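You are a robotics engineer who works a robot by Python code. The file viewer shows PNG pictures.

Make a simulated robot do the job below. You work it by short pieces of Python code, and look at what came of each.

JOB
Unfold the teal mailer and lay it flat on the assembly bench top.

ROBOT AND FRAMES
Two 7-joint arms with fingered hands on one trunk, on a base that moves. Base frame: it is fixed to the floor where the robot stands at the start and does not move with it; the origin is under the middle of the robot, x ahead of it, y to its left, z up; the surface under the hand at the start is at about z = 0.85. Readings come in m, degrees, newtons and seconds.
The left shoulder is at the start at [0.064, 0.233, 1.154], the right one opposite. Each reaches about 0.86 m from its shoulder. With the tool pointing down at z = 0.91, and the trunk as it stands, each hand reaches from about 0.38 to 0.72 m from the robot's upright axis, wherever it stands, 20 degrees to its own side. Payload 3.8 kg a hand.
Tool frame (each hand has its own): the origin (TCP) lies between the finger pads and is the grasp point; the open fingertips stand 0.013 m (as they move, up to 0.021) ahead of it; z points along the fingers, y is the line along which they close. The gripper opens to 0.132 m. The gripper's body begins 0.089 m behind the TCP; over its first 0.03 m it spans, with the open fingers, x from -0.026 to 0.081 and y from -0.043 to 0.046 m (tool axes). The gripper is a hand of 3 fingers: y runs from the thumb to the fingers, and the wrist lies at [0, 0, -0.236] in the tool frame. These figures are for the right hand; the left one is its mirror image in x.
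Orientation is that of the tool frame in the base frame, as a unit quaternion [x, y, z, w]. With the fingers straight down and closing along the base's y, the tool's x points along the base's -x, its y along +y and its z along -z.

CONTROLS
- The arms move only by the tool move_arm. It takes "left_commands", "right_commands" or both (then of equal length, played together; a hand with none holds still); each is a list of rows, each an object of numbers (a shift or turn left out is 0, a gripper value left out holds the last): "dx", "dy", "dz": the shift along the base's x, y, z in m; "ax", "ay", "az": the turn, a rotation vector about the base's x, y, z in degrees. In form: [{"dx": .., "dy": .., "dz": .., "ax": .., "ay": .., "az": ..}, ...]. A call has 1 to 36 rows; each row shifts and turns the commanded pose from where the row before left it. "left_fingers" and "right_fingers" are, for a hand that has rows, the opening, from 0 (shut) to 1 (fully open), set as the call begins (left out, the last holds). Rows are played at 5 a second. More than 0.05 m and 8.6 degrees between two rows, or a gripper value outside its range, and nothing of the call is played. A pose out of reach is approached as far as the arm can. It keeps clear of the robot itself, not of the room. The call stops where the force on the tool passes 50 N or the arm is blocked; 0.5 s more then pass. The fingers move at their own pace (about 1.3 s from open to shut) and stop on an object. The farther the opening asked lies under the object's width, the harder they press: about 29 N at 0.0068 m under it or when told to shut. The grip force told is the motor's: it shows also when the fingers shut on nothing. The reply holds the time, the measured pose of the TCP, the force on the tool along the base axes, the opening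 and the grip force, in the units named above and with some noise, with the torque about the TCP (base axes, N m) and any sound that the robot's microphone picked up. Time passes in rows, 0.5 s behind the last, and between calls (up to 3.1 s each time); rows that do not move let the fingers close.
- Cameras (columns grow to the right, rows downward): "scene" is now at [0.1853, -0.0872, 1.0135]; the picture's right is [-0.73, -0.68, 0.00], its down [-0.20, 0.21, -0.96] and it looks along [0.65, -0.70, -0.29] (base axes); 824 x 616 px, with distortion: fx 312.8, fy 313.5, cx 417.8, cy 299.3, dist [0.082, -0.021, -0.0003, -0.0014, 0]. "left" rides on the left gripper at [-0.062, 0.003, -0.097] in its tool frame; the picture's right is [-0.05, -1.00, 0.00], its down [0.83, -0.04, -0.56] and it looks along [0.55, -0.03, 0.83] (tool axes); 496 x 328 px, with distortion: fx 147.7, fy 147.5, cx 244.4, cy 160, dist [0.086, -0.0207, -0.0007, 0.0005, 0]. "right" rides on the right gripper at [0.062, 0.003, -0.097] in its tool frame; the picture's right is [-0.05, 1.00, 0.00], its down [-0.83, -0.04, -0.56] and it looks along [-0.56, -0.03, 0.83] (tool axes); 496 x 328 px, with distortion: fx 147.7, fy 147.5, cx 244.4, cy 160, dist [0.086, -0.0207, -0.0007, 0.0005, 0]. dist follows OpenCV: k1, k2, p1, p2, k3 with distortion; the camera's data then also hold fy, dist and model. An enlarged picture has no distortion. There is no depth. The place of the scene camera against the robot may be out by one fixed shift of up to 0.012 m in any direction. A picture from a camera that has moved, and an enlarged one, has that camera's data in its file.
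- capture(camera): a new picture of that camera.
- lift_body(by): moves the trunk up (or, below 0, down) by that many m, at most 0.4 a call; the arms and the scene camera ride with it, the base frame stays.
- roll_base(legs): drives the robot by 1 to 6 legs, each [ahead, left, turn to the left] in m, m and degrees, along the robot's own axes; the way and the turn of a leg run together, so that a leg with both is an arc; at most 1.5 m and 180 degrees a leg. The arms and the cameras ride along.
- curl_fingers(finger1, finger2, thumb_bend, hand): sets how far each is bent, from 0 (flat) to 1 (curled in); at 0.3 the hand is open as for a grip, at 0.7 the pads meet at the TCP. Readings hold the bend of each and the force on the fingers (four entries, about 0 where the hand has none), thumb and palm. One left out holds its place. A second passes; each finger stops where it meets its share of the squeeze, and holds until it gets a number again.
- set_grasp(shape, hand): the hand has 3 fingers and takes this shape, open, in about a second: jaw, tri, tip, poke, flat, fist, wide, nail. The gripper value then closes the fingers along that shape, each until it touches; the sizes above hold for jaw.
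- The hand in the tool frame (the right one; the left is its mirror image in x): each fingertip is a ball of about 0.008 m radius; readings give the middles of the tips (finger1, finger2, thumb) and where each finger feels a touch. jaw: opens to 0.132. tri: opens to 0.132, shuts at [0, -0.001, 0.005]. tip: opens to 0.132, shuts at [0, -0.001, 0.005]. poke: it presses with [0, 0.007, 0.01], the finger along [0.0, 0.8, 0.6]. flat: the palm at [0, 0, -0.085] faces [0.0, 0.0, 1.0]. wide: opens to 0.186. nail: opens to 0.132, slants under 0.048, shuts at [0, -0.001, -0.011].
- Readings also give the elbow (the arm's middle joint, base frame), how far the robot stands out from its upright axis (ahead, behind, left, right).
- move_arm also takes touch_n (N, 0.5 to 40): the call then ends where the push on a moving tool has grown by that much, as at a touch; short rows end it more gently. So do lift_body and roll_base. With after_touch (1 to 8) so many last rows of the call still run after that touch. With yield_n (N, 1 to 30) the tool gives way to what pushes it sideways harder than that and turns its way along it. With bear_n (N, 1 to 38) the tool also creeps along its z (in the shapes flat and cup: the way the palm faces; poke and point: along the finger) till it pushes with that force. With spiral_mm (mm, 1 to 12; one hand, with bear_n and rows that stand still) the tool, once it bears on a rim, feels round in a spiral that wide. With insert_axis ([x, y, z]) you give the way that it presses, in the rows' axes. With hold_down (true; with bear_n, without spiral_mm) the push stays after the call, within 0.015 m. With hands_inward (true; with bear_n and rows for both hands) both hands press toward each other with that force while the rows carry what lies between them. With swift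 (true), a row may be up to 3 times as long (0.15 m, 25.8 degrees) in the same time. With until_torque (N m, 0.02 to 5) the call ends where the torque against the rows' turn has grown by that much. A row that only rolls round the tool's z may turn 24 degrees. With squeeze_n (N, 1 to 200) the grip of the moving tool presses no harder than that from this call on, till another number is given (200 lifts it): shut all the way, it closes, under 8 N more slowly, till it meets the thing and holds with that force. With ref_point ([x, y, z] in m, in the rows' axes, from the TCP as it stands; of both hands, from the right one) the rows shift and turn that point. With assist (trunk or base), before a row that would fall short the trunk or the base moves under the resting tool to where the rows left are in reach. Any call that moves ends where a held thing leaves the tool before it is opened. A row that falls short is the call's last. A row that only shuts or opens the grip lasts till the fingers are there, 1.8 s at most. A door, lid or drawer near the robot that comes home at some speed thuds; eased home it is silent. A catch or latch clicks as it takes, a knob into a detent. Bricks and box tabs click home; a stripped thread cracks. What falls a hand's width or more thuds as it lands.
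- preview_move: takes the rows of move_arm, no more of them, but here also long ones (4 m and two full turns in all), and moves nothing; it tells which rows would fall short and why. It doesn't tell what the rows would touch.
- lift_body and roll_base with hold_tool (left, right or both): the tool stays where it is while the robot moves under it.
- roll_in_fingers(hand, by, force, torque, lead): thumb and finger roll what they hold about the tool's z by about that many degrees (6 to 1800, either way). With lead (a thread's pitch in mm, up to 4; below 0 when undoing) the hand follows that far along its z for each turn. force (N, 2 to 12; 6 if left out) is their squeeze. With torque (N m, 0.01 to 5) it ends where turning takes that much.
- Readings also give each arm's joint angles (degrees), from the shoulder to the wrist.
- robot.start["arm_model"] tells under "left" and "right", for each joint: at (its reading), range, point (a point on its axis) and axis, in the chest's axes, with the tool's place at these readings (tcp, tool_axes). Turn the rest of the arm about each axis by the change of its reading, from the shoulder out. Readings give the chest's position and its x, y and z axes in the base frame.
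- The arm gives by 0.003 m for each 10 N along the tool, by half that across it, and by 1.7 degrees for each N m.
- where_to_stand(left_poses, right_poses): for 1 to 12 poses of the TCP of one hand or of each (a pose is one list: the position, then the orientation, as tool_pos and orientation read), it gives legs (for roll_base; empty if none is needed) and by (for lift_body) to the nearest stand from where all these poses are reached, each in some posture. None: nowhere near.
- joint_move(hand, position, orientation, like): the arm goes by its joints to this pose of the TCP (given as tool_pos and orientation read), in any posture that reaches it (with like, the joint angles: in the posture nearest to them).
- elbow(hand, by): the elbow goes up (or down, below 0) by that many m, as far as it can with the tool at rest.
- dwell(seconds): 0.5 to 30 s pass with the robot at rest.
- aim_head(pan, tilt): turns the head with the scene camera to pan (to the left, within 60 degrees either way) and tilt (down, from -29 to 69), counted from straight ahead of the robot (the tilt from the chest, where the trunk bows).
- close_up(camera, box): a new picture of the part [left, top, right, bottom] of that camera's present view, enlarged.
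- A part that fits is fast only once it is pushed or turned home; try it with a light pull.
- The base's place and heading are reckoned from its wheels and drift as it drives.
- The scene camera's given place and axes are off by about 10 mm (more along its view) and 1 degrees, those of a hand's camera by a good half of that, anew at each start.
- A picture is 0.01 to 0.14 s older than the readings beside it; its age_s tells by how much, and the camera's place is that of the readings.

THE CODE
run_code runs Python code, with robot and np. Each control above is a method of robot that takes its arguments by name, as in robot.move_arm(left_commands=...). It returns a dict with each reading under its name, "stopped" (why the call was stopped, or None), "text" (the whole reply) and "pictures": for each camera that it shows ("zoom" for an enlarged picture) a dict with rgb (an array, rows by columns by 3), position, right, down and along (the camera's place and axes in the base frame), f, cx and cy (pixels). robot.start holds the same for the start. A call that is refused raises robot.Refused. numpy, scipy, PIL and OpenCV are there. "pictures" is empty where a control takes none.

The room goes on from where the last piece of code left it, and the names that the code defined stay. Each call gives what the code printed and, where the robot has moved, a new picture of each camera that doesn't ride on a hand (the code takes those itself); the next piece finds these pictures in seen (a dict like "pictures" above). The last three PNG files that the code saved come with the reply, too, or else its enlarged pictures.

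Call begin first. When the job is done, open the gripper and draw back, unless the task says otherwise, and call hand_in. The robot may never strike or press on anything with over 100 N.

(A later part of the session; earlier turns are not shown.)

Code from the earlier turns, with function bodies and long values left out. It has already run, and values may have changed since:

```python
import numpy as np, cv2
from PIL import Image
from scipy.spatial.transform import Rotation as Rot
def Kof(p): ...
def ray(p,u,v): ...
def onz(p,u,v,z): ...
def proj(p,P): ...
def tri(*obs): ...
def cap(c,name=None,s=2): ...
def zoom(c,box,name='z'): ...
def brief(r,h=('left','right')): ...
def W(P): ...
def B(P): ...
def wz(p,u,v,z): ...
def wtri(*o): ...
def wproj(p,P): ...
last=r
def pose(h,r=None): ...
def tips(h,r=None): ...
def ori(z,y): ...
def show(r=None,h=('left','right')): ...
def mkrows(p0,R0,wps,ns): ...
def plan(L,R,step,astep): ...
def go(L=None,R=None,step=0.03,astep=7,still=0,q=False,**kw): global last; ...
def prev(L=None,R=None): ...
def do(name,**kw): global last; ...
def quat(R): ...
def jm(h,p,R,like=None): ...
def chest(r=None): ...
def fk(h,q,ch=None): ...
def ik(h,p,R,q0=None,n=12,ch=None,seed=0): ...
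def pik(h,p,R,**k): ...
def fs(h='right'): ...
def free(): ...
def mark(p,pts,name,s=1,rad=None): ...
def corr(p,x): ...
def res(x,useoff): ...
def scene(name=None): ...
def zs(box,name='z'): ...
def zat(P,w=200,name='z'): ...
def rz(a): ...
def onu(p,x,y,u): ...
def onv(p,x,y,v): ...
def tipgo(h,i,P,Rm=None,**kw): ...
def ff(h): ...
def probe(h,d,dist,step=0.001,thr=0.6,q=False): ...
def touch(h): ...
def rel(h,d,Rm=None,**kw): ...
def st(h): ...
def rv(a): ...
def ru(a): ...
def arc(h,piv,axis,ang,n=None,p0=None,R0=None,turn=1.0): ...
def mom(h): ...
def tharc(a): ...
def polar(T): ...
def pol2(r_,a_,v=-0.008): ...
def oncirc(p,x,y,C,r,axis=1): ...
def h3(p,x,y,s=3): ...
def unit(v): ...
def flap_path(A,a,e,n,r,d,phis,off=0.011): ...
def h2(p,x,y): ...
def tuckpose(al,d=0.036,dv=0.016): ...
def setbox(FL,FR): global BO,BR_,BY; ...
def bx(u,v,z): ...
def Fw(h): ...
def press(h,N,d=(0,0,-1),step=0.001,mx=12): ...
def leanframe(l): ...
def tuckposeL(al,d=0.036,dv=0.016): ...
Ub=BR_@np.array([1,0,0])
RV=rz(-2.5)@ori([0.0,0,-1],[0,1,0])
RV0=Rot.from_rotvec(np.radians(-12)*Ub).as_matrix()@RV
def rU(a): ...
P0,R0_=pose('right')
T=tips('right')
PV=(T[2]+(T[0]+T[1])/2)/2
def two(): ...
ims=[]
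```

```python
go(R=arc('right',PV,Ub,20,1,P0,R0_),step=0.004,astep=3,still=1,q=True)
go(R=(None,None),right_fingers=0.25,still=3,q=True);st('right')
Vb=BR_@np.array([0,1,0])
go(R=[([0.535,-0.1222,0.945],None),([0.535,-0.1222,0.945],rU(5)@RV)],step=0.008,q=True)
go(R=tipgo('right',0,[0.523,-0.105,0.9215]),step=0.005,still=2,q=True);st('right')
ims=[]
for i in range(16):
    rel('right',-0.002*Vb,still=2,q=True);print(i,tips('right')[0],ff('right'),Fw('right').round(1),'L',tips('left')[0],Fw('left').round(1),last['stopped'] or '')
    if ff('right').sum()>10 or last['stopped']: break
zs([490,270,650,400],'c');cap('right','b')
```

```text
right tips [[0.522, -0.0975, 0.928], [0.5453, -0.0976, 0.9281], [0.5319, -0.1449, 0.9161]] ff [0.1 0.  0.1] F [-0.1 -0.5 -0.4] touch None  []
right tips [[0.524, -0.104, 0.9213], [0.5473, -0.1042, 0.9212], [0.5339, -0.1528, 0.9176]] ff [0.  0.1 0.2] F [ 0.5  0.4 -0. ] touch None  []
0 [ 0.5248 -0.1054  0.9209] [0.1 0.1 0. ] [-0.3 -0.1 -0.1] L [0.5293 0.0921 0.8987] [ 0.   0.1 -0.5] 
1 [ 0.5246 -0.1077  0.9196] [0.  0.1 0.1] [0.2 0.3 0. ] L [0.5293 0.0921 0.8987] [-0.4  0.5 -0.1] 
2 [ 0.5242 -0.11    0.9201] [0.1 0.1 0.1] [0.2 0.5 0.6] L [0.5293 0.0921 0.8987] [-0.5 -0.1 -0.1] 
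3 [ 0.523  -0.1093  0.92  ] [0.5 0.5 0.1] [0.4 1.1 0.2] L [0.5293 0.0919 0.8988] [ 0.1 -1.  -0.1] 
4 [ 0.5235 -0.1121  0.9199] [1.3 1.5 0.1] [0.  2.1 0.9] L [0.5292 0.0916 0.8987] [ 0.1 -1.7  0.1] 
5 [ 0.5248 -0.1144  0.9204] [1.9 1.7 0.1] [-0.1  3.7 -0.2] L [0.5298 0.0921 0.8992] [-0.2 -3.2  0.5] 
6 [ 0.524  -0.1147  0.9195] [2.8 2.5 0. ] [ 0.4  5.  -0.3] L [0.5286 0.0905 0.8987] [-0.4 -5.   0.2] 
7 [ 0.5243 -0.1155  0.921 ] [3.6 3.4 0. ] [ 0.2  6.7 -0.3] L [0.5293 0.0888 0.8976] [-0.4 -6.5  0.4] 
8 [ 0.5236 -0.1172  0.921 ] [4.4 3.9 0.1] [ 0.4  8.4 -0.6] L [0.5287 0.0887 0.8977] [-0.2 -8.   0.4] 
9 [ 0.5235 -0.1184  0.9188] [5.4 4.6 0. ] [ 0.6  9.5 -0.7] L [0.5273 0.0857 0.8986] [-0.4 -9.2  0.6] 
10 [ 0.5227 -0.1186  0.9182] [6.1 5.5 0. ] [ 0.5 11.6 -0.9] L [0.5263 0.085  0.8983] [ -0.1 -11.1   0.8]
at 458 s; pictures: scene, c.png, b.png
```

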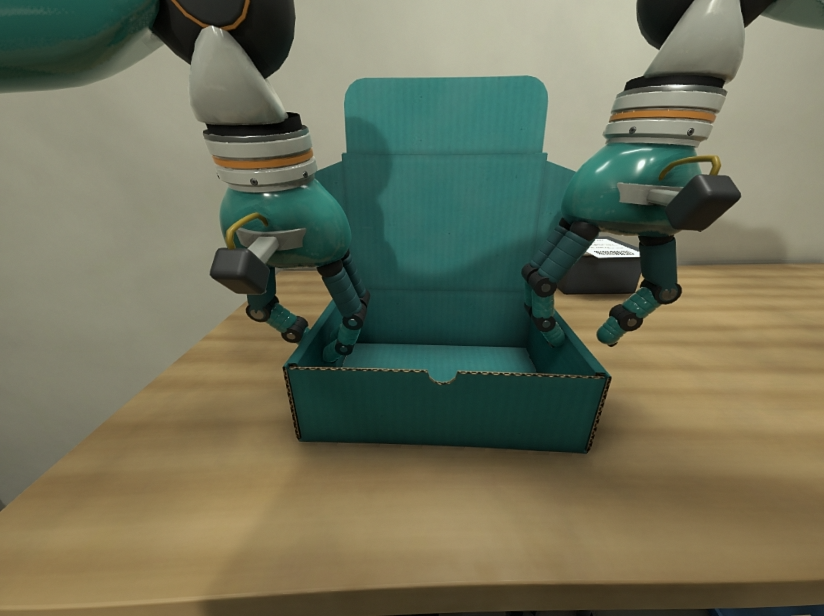

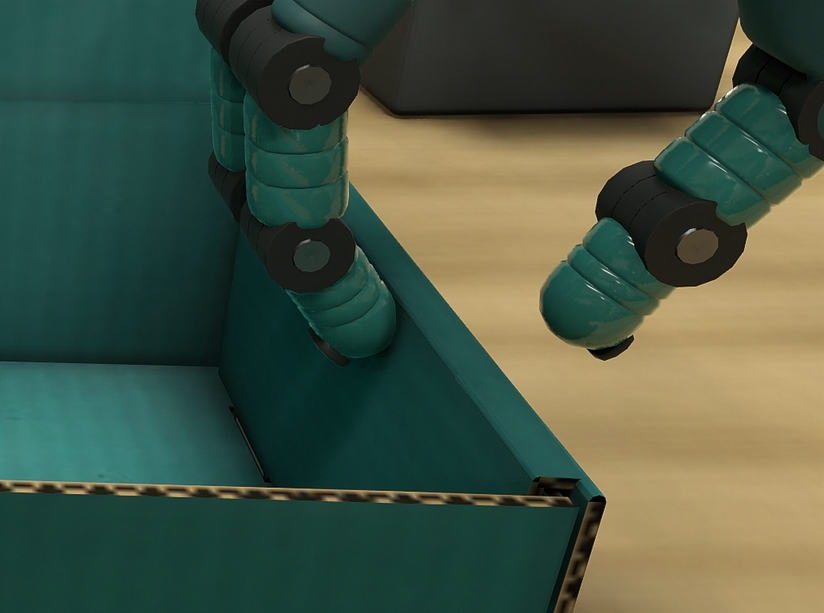

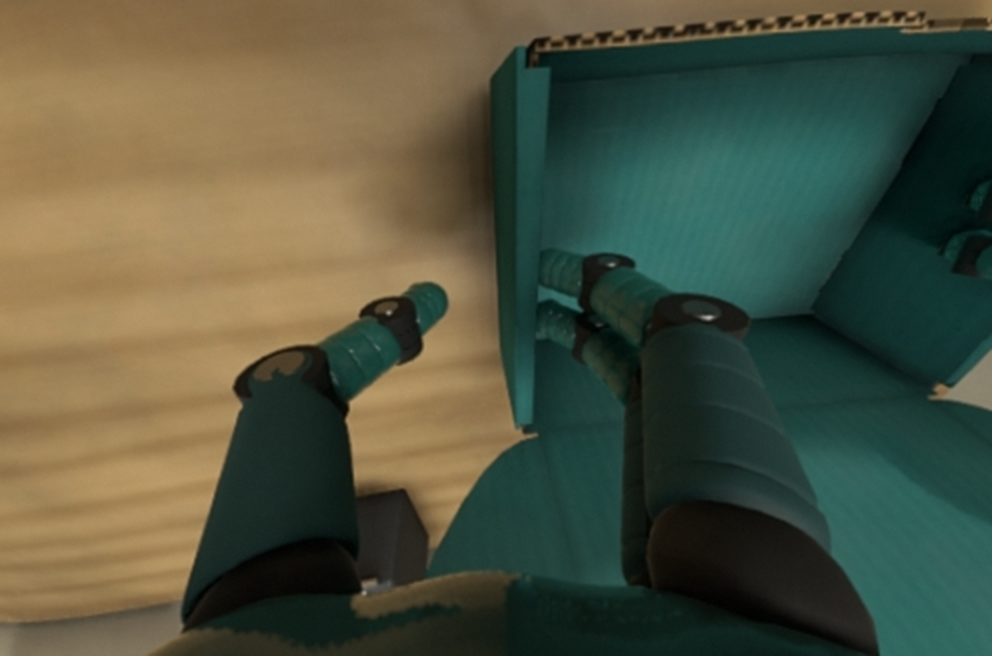

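```python
rel('right',0.022*Vb,step=0.003,still=1,q=True);st('right');st('left')
rel('right',[0,0,0.05],step=0.015,q=True)
S=scene('a');setbox(wz(S,290,441,.85),wz(S,577,452,.85))
RS=BR_@ori([0,0.2,-0.98],[1,0,0])
go(R=[(bx(0.0745,-0.07,0.985),None),(bx(0.0745,-0.06,0.97),RS)],step=0.015,astep=6,right_fingers=0.72,still=2)
print(last['right_fingertips']);cap('right','b')
```

```text
right tips [[0.5234, -0.1058, 0.9204], [0.5481, -0.1061, 0.9208], [0.534, -0.154, 0.9172]] ff [0.  0.  0.1] F [-0.3 -0.5 -0.1] touch None  []
left tips [[0.5281, 0.0931, 0.8984], [0.5521, 0.0919, 0.9015], [0.5414, 0.1146, 0.9016]] ff [ 5.   5.6 10.3] F [-0.7 -0.6  1.1] touch [[0.5289, 0.099, 0.8989], [0.5522, 0.0989, 0.9009], [0.5404, 0.1079, 0.9014]]  []
box [ 0.468  -0.0059  0.85  ] -2.8 0.2319
t=465.8 stop=None
 right: p=[ 0.5395 -0.0677  0.9701] z=[ 0.01  0.2  -0.98] y=[ 1.   -0.05 -0.  ] F=[0.4 0.1 0.2] w=0.0921 ff=[0.1, 0.0, 0.1, 0.0, 0.1, 0.0] q=[83, 46, -61, 97, 90, -86, 69]
  # right joints allow a turn about the tool's z of: [100.0, -240.0]
[[0.0121, 0.055, 0.0055], [-0.0114, 0.0553, 0.0051], [-0.0002, -0.056, 0.0041]]
at 466 s; pictures: scene, a.png, b.png
```

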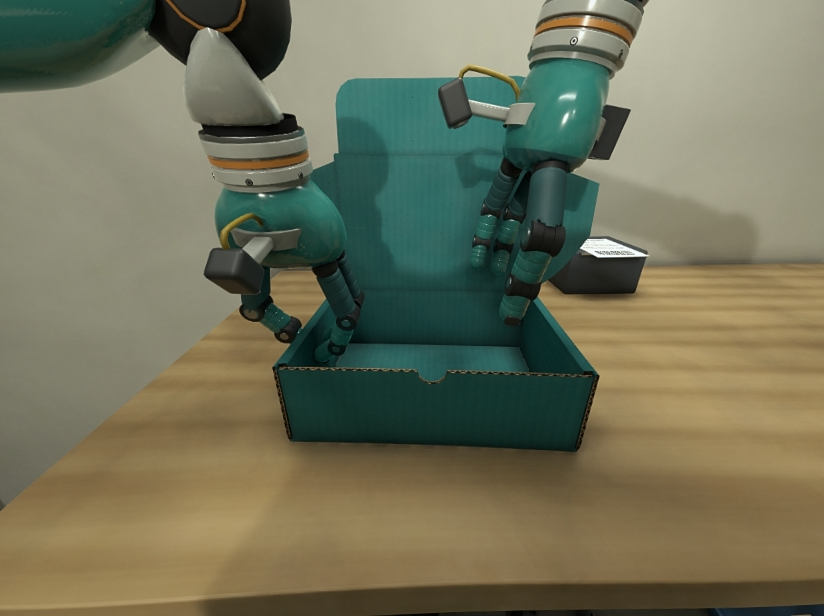

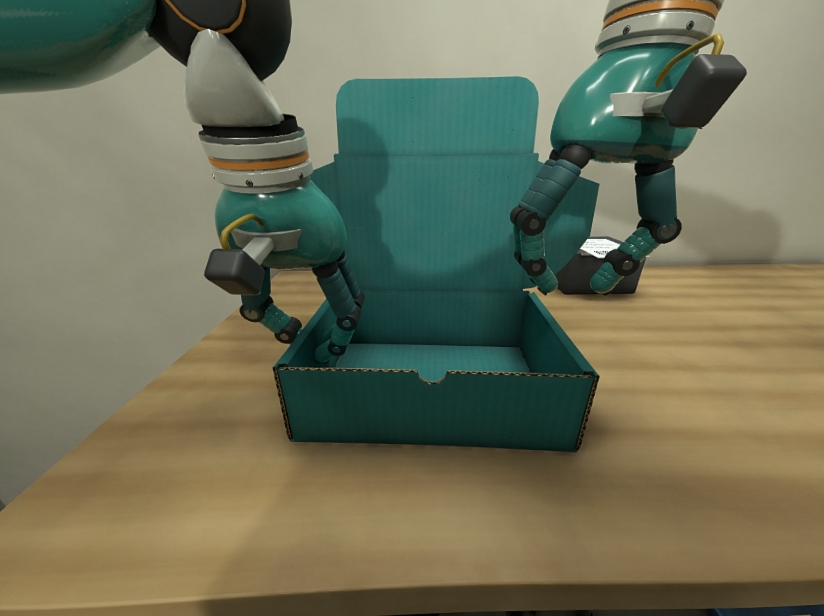

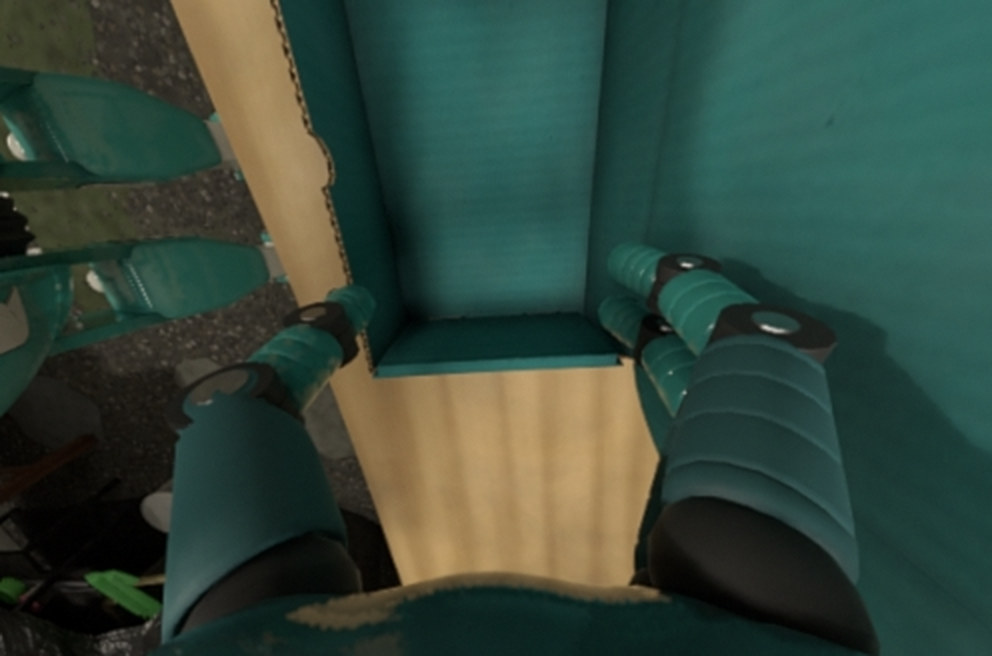

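```python
go(L=(None,None),left_fingers=0.25,still=2,q=True)
go(R=[(bx(0.0745,-0.055,0.918),RS)],step=0.008,touch_n=3,still=2,q=True);st('right')
ims=[]
for g in (0.77,0.81,0.85,0.89,0.93,0.97):
    go(R=(None,None),right_fingers=g,still=3,q=True);print(g,last['right_grip_width']);st('right')
    if ff('right')[2]>7: break
zs([490,270,650,400],'c');cap('right','b');zoom('left',[220,10,300,90],'a')
```

```text
right tips [[0.595, -0.0541, 0.9148], [0.5942, -0.0772, 0.9105], [0.4836, -0.0613, 0.9138]] ff [0.1 0.  0. ] F [0.5 0.2 0.2] touch None  []
0.77 0.0995
right tips [[0.5984, -0.0551, 0.9156], [0.5975, -0.0783, 0.9102], [0.4789, -0.0612, 0.9144]] ff [0.  0.  0.1] F [0.1 0.2 0. ] touch None  []
0.81 0.1057
right tips [[0.6007, -0.054, 0.9162], [0.6007, -0.0781, 0.9102], [0.4762, -0.0616, 0.9136]] ff [0.1 0.  0.1] F [-0.   0.1  0.1] touch None  []
0.85 0.1111
right tips [[0.6041, -0.0548, 0.9155], [0.6034, -0.0778, 0.9103], [0.4744, -0.0608, 0.9143]] ff [0.1 0.1 0.3] F [0.5 0.4 0. ] touch [None, None, [0.4663, -0.0608, 0.9142]]  []
0.89 0.1178
right tips [[0.6068, -0.0548, 0.9153], [0.6049, -0.0793, 0.9095], [0.4706, -0.0609, 0.914]] ff [0.1 0.5 0.7] F [ 0.4 -0.1  0.2] touch [None, [0.6159, -0.0833, 0.9302], [0.463, -0.0606, 0.9171]]  []
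0.93 0.1225
right tips [[0.6086, -0.0554, 0.9157], [0.6076, -0.0787, 0.9093], [0.4682, -0.0608, 0.9137]] ff [0.6 2.2 2.7] F [-0.  -0.   0.2] touch [[0.617, -0.0583, 0.9147], [0.6143, -0.0808, 0.9099], [0.4601, -0.0601, 0.9127]]  []
0.97 0.1271
right tips [[0.6105, -0.0549, 0.9151], [0.6096, -0.0782, 0.9092], [0.4701, -0.0609, 0.9119]] ff [3.  5.1 7.4] F [-0.6 -0.3  0.6] touch [[0.6189, -0.0565, 0.9138], [0.6165, -0.0791, 0.9091], [0.462, -0.0606, 0.9126]]  []
at 478 s; pictures: scene, c.png, b.png, a.png
```

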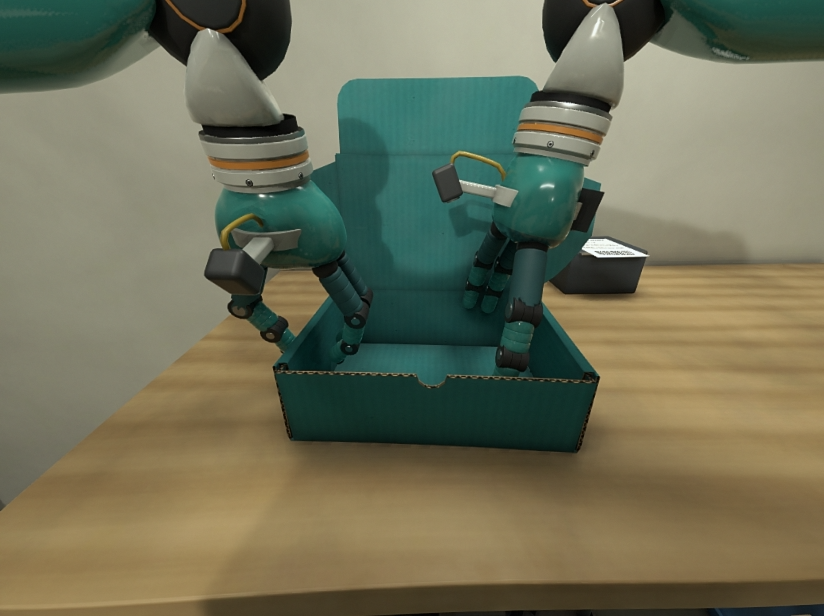

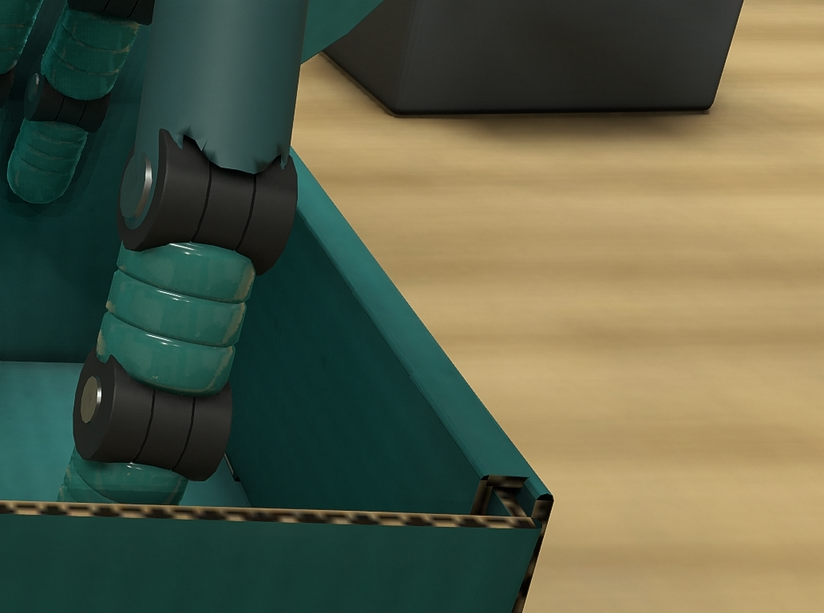

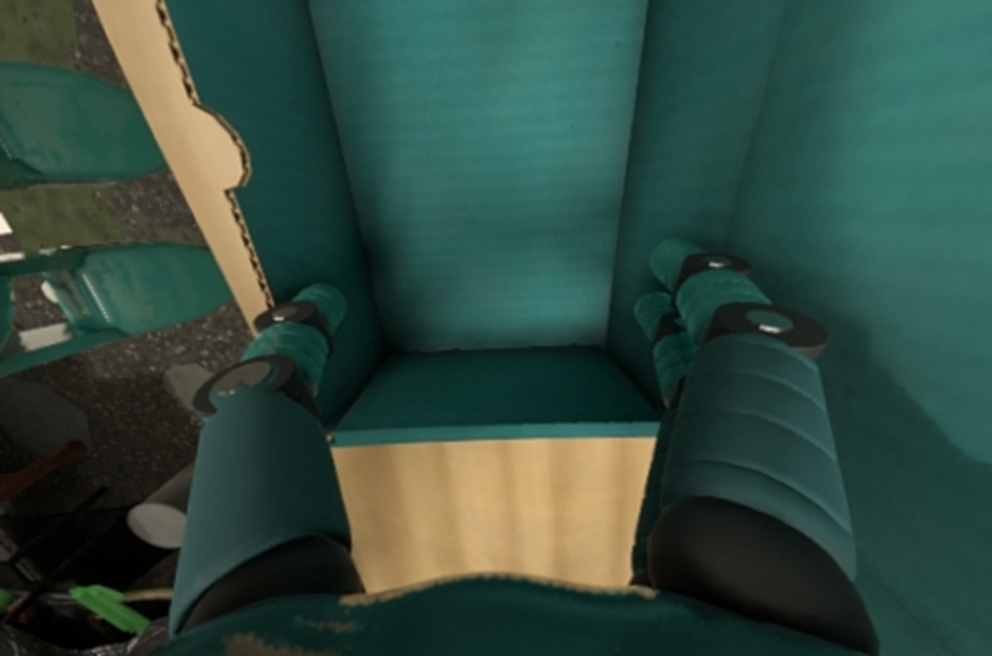

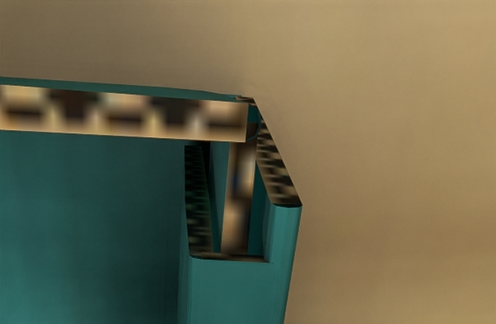

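```python
def zz(cam,box,sz=(412,306)): return cv2.resize(robot.close_up(camera=cam,box=box)['pictures']['zoom']['rgb'],sz,interpolation=cv2.INTER_AREA)
def three(): return np.vstack([zz('scene',[515,340,565,380]),zz('scene',[565,355,615,395]),zz('right',[175,150,315,230],(412,270))])
ims=[three()]
for g in (1.0,0.9,0.8):
    go(R=(None,None),right_fingers=g,still=3,q=True);print(g,last['right_grip_width']);st('right');ims.append(three())
Image.fromarray(np.hstack(ims)).save('a.png')
```

```text
1.0 0.1289
right tips [[0.6125, -0.0562, 0.9139], [0.6111, -0.0778, 0.9087], [0.4721, -0.0603, 0.913]] ff [ 6.6  7.6 13.7] F [-1.  -0.4  1.9] touch [[0.6198, -0.0569, 0.9137], [0.618, -0.0796, 0.9096], [0.4619, -0.0604, 0.9118]]  []
0.9 0.115
right tips [[0.6073, -0.0568, 0.9142], [0.6069, -0.0805, 0.9093], [0.4732, -0.063, 0.9125]] ff [0. 0. 0.] F [-0.   0.3  0.3] touch None  []
0.8 0.1037
right tips [[0.6024, -0.0567, 0.9147], [0.6016, -0.0806, 0.9106], [0.4787, -0.0639, 0.9139]] ff [0. 0. 0.] F [ 0.1 -0.1 -0.1] touch None  []
at 483 s; pictures: scene, a.png
```

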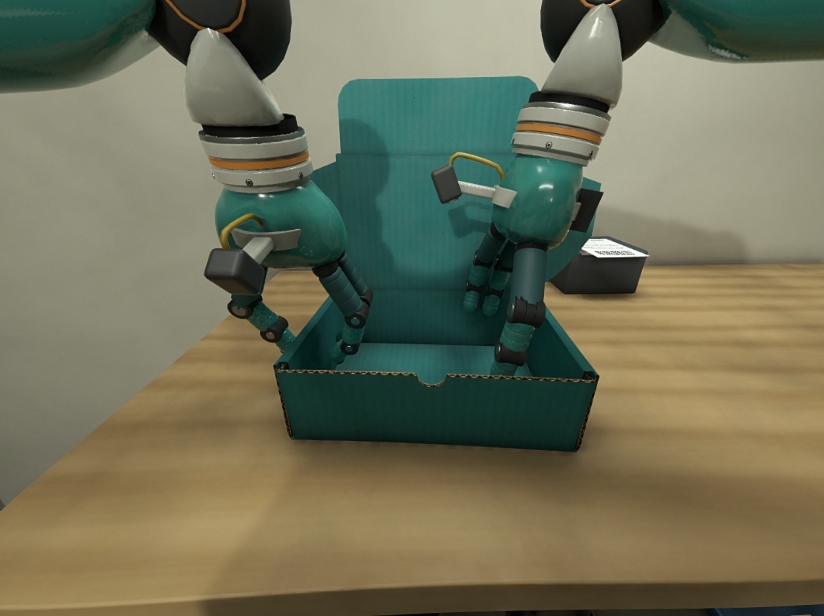

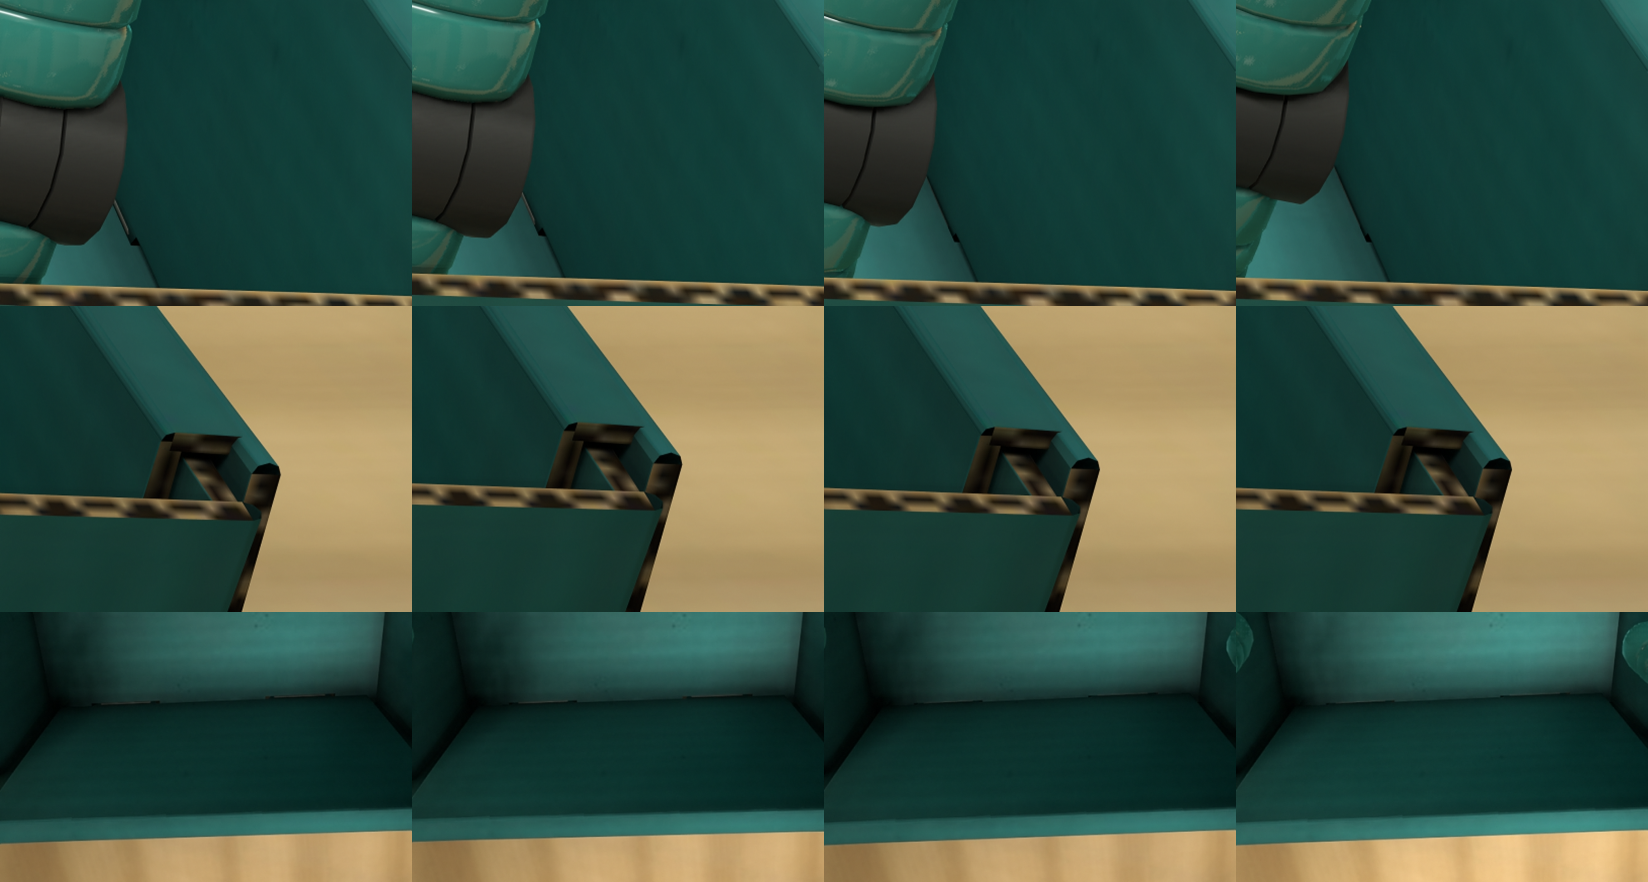

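```python
rel('right',[0,0,0.06],step=0.015,q=True)
go(L=(None,None),left_fingers=0.0,squeeze_n=20,still=3,q=True);st('left')
go(R=[([0.535,-0.1222,0.97],rU(10)@RV)],step=0.015,astep=6,right_fingers=0.25,q=True)
go(R=tipgo('right',0,[0.523,-0.103,0.9225]),step=0.008,still=2,q=True);st('right')
ims=[]
for i in range(24):
    T=tips('right');dz=np.clip(0.9225-(T[0][2]+T[1][2])/2,-0.001,0.001)
    rel('right',-0.002*Vb+[0,0,dz*0.7],still=2,q=True);print(i,tips('right')[0],ff('right'),Fw('right').round(1),'L',tips('left')[0],Fw('left').round(1),last['stopped'] or '',[l for l in last['text'].split('\n') if 'sound' in l or 'click' in l])
    if Fw('right')@Vb>22 or last['stopped']: break
zs([490,270,650,400],'c');cap('right','b')
```

```text
left tips [[0.5288, 0.0926, 0.8984], [0.552, 0.092, 0.9024], [0.5407, 0.1131, 0.9008]] ff [ 8.1 10.8 18.9] F [-0.1 -0.1  0.2] touch [[0.5293, 0.0995, 0.8978], [0.5516, 0.0977, 0.9026], [0.5411, 0.1075, 0.902]]  []
right tips [[0.5233, -0.1038, 0.922], [0.5479, -0.105, 0.9215], [0.5337, -0.1542, 0.9136]] ff [0. 0. 0.] F [ 0.  -0.4  0. ] touch None  []
0 [ 0.5216 -0.1057  0.9246] [0.  0.  0.1] [-0.1  0.3  0.1] L [0.5288 0.0925 0.8984] [-0.3  0.1  0. ]  []
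1 [ 0.5217 -0.1084  0.9228] [0. 0. 0.] [-0.  -0.3  0.4] L [0.5287 0.0925 0.8984] [0.3 0.4 0.4]  []
2 [ 0.523  -0.109   0.9227] [0.1 0.1 0. ] [-0.5 -0.1 -0.2] L [0.5288 0.0925 0.8984] [ 0.3 -0.4  0.1]  []
3 [ 0.5234 -0.1115  0.9206] [0.8 0.7 0.1] [0.  1.3 0.1] L [0.5287 0.0922 0.8985] [ 0.1 -1.1 -0.2]  []
4 [ 0.5233 -0.1131  0.9222] [1.5 1.7 0.1] [-0.   2.7 -0.5] L [0.5278 0.0916 0.8989] [-0.6 -3.3  0.2]  []
5 [ 0.5224 -0.1132  0.9226] [2.4 2.7 0. ] [ 0.5  5.  -0.3] L [0.5289 0.0901 0.8988] [-0.1 -4.5  0.1]  []
6 [ 0.5224 -0.1153  0.9228] [3.4 3.5 0.1] [ 0.1  6.6 -0.7] L [0.5285 0.0897 0.8987] [-0.5 -7.1  0.4]  []
7 [ 0.521  -0.1161  0.9235] [3.8 4.  0. ] [ 0.3  8.1 -0.9] L [0.5291 0.0889 0.8979] [-0.6 -8.6  0.5]  []
8 [ 0.522  -0.1183  0.9235] [4.9 5.  0. ] [ 0.9 10.2 -1. ] L [0.529  0.0884 0.898 ] [-0.7 -9.9  0.8]  []
9 [ 0.5212 -0.1175  0.9223] [5.7 6.  0. ] [ 0.7 11.9 -0. ] L [0.5278 0.0861 0.8986] [ -0.5 -10.9   0.2]  []
10 [ 0.5209 -0.1186  0.9227] [6.8 6.4 0. ] [ 1.  13.1 -0.9] L [0.5296 0.0864 0.8998] [ -0.7 -12.9   0.9]  []
11 [ 0.5203 -0.1208  0.9237] [7.6 7.5 0. ] [ 0.9 14.7 -1.6] L [0.5277 0.0842 0.8987] [ -0.8 -14.8   1. ]  []
12 [ 0.5199 -0.1218  0.9228] [9.  8.3 0.1] [ 1.4 17.2 -0.1] L [0.5275 0.0836 0.8988] [ -0.6 -16.5   1. ]  []
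13 [ 0.5188 -0.1244  0.9226] [9.2 8.4 0. ] [ 1.2 17.6 -0.2] L [0.5276 0.0826 0.8992] [ -0.7 -16.8   1.5]  []
14 [ 0.5192 -0.1254  0.9223] [9.8 9.2 0. ] [ 1.  18.8  0.3] L [0.5275 0.0821 0.8993] [ -1.1 -17.4   1.8]  []
15 [ 0.5202 -0.1263  0.9227] [10.7  9.5  0.1] [ 0.5 20.2 -0.3] L [0.5278 0.0794 0.8983] [ -1.4 -19.2   2. ]  []
16 [ 0.5203 -0.129   0.9217] [11.4 10.4  0. ] [ 0.4 21.8 -0.6] L [0.5284 0.0774 0.8981] [ -0.7 -20.6   2. ]  []
17 [ 0.5201 -0.1282  0.9207] [12.  10.3  0.1] [ 1.2 23.3 -0.9] L [0.5285 0.0766 0.9007] [ -0.9 -22.    1.9]  []
at 508 s; pictures: scene, c.png, b.png
```

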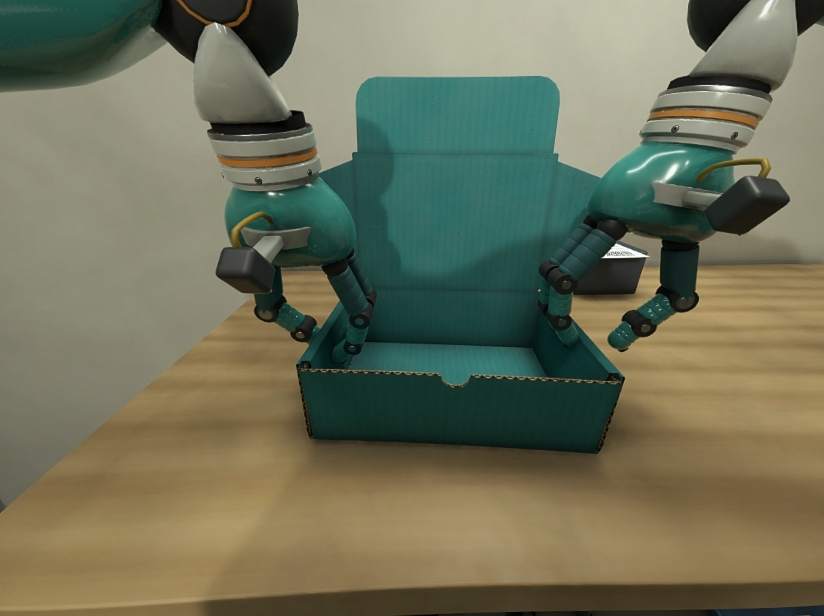

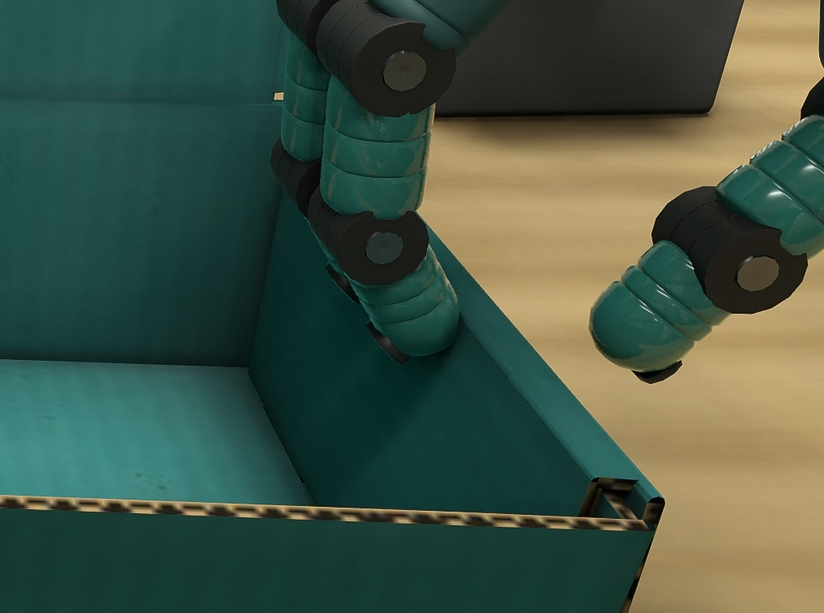

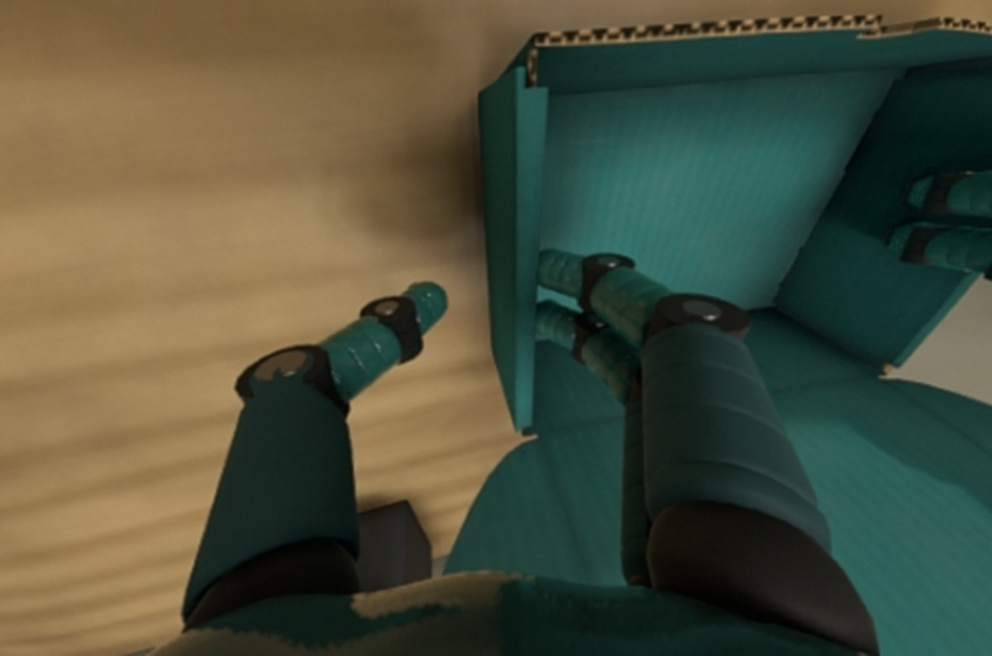

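```python
a=zz('right',[235,5,305,60],(824,540));b=zz('scene',[590,355,640,395],(824,612))
rel('right',0.038*Vb,step=0.003,still=2,q=True);st('right');st('left')
c=zz('scene',[565,355,615,395],(824,612));d=zz('right',[205,5,275,60],(824,540))
Image.fromarray(np.hstack([np.vstack([a,b]),np.vstack([d,c])])).save('a.png')
```

```text
right tips [[0.5225, -0.102, 0.9217], [0.546, -0.1034, 0.9203], [0.532, -0.1522, 0.9145]] ff [0. 0. 0.] F [-0.1 -0.1  0. ] touch None  []
left tips [[0.529, 0.0896, 0.8978], [0.5529, 0.0878, 0.9014], [0.5415, 0.1101, 0.9033]] ff [ 9.4 11.  19.1] F [ 0.1 -0.9  2.6] touch [[0.5297, 0.0952, 0.8988], [0.5521, 0.0936, 0.9013], [0.541, 0.1041, 0.9043]]  []
at 511 s; pictures: scene, a.png
```

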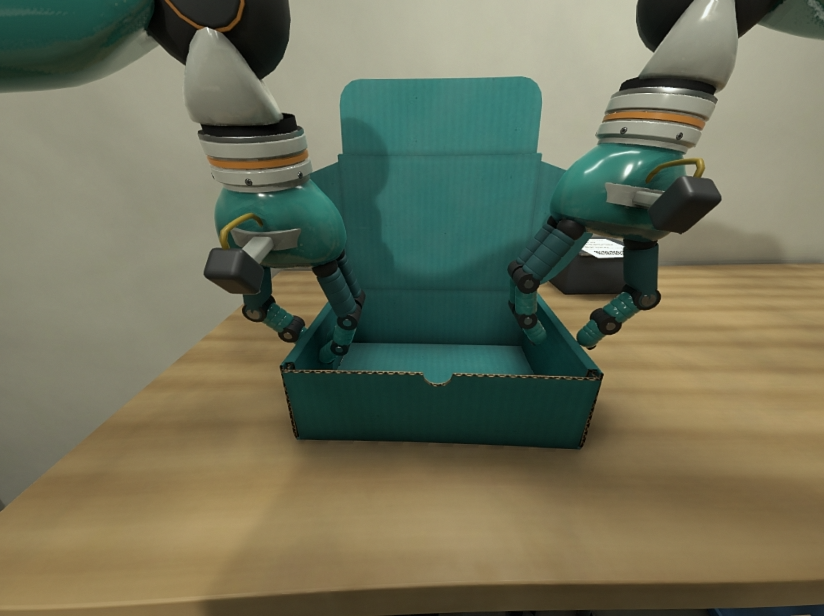

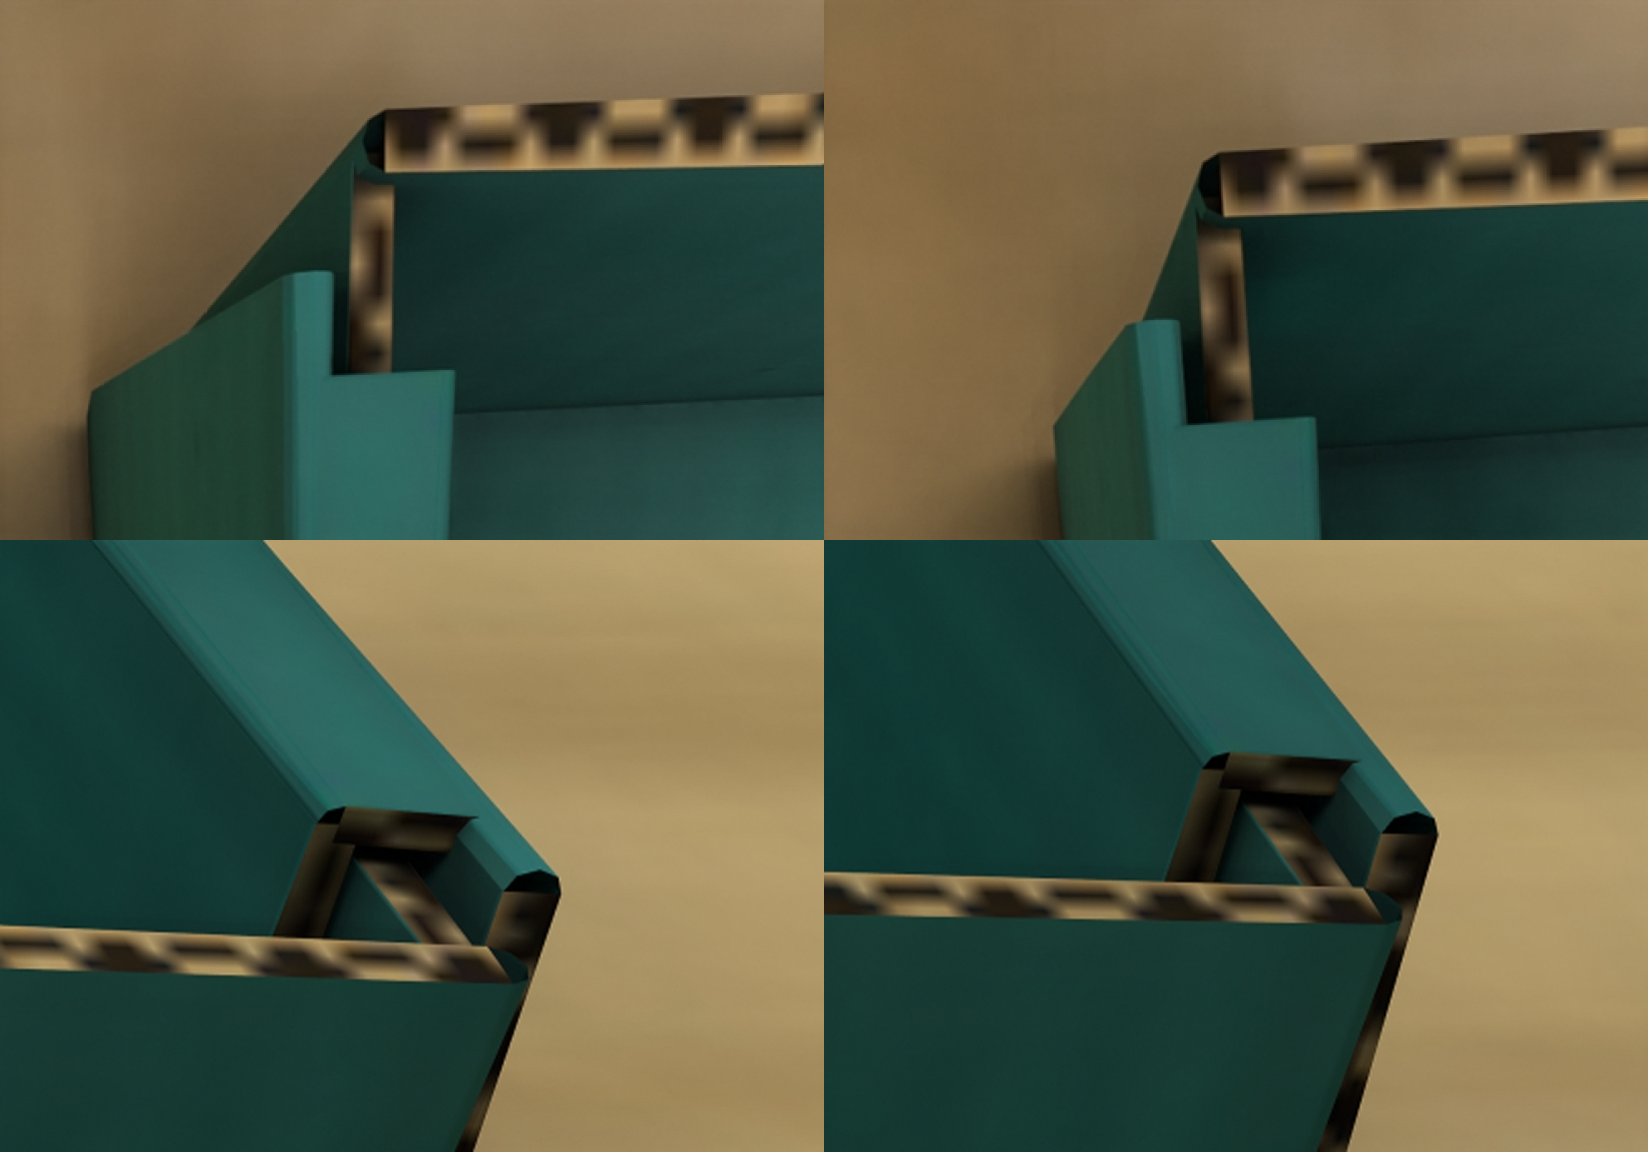

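```python
go(L=(None,None),left_fingers=0.3,still=2,q=True)
pl,Rl=pose('left');pr,Rr=pose('right')
go(L=(pl+[0,0.01,0.07],None),R=(pr+[0,-0.01,0.05],None),step=0.015,q=True)
S=scene('a');setbox(wz(S,297,438,.85),wz(S,583,448,.85))
Ub=BR_@np.array([1,0,0]);Vb=BR_@np.array([0,1,0])
RPr=BR_@ori([0,0.7,-0.7],[0,0.7,0.7])
pik('right',bx(0.075,-0.135,0.91),RPr,q0=last['right_joint angles'],n=4)
tl=57;RN=BR_@ori([0,-np.sin(np.radians(tl)),-np.cos(np.radians(tl))],[1,0,0])
pik('left',bx(0.075,-0.095,0.88),RN,q0=[50,36,-27,68,105,-75,15],n=4)
```

```text
box [ 0.4715 -0.0115  0.85  ] -2.6 0.2338
   right 48 [47, 57, -37, 96, 104, -67, -56] elbow [ 0.28 -0.48  1.06]
   right 48 [74, 70, -80, 96, -48, 45, 110] elbow [ 0.31 -0.49  1.18]
   right 3 [115, -5, 144, 96, 105, 98, 25] elbow [ 0.39 -0.1   1.23]
   left 47 [55, 24, -45, 80, 91, -56, 37] elbow [0.34 0.3  0.99]
   left 29 [59, 27, -52, 80, -82, 51, -143] elbow [0.36 0.31 1.01]
   left 24 [102, 29, -123, 80, 37, 28, 143] elbow [0.42 0.26 1.22]
at 514 s; pictures: scene, a.png
```

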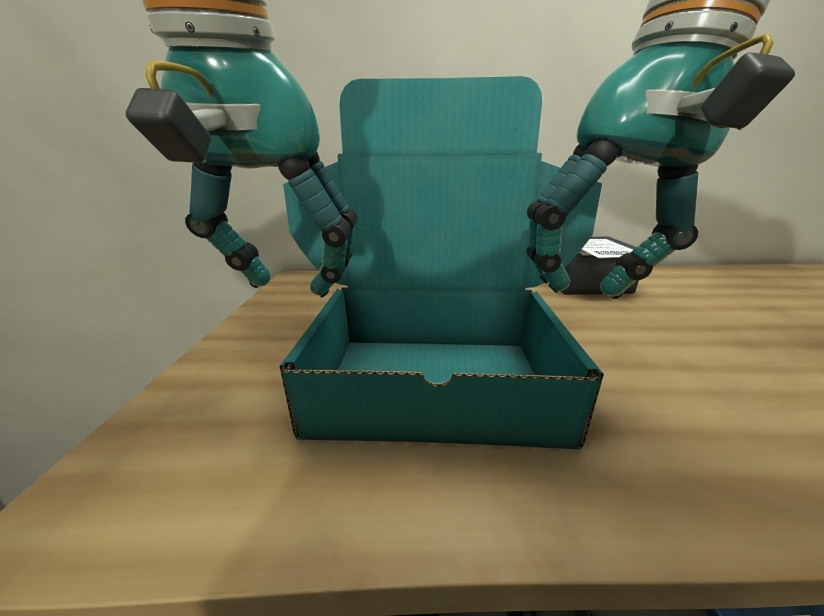

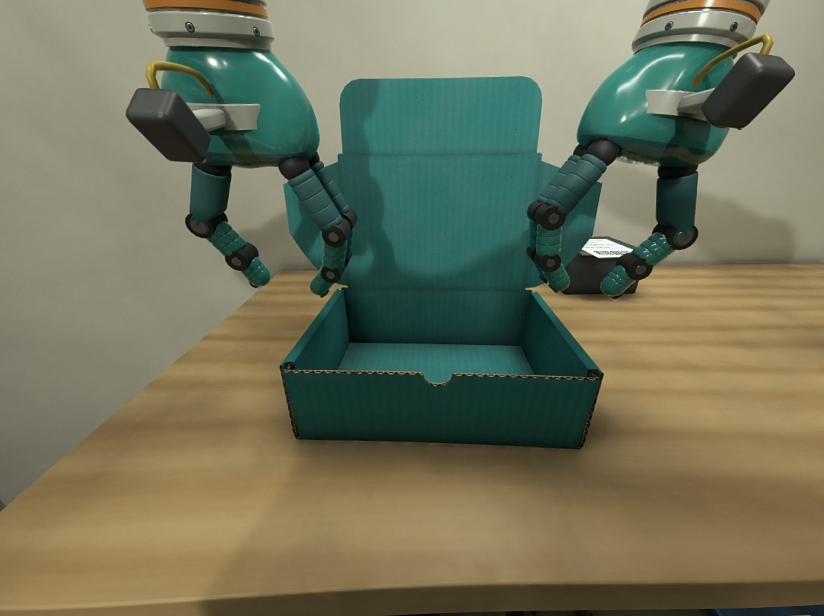

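```python
go(L=[(bx(0.07,0.09,1.0),BR_@ori([0.1,-0.4,-0.9],[1,-0.6,0])),(bx(0.075,0.0,0.97),RN)],step=0.015,astep=6,left_fingers=0.72)
go(R=[(bx(0.075,-0.15,0.97),RPr)],step=0.015,astep=6,right_fingers=0.45,still=2)
print(last['right_fingertips'],last['left_fingertips'])
go(L=[(bx(0.075,-0.055,0.895),RN),(bx(0.075,-0.075,0.882),RN)],step=0.008,touch_n=3,still=2);st('left')
Lc=cap('left','b',s=3)
```

```text
t=518.9 stop=None
 left: p=[ 0.5456 -0.0175  0.9686] z=[-0.04 -0.84 -0.54] y=[ 1.   -0.04 -0.  ] F=[ 0.2  0.3 -0.3] w=0.093 ff=[0.0, 0.0, 0.0, 0.1, 0.1, 0.0] q=[53, 34, -31, 92, 95, -70, 42]
  # left joints allow a turn about the tool's z of: [210.0, -130.0]
t=520.6 stop=None
 right: p=[ 0.5403 -0.1634  0.9707] z=[ 0.03  0.71 -0.7 ] y=[0.03 0.7  0.71] F=[-0.5 -0.9 -0.2] w=0.0585 ff=[0.1, 0.1, 0.0, 0.0, 0.1, 0.0] q=[54, 66, -41, 98, 113, -66, -54]
  # right joints allow a turn about the tool's z of: [260.0, -120.0]
[[0.0117, 0.0369, 0.0039], [-0.0125, 0.038, 0.0066], [0.0002, -0.0381, 0.0041]] [[-0.0119, 0.055, 0.0051], [0.0111, 0.0546, 0.0046], [0.0002, -0.0566, 0.0046]]
t=525.7 stop=None
 left: p=[ 0.543  -0.0893  0.8817] z=[-0.04 -0.84 -0.54] y=[ 1.   -0.04 -0.  ] F=[-0.6  0.6 -0.4] w=0.093 ff=[0.0, 0.0, 0.0, 0.0, 0.0, 0.1] q=[51, 23, -38, 82, 88, -63, 36]
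  # left joints allow a turn about the tool's z of: [200.0, -140.0]
left tips [[0.5975, -0.1024, 0.8889], [0.5977, -0.0895, 0.8699], [0.4863, -0.0907, 0.8791]] ff [0. 0. 0.] F [ 0.  -0.2  0.1] touch None  []
at 526 s; pictures: scene, b.png
```

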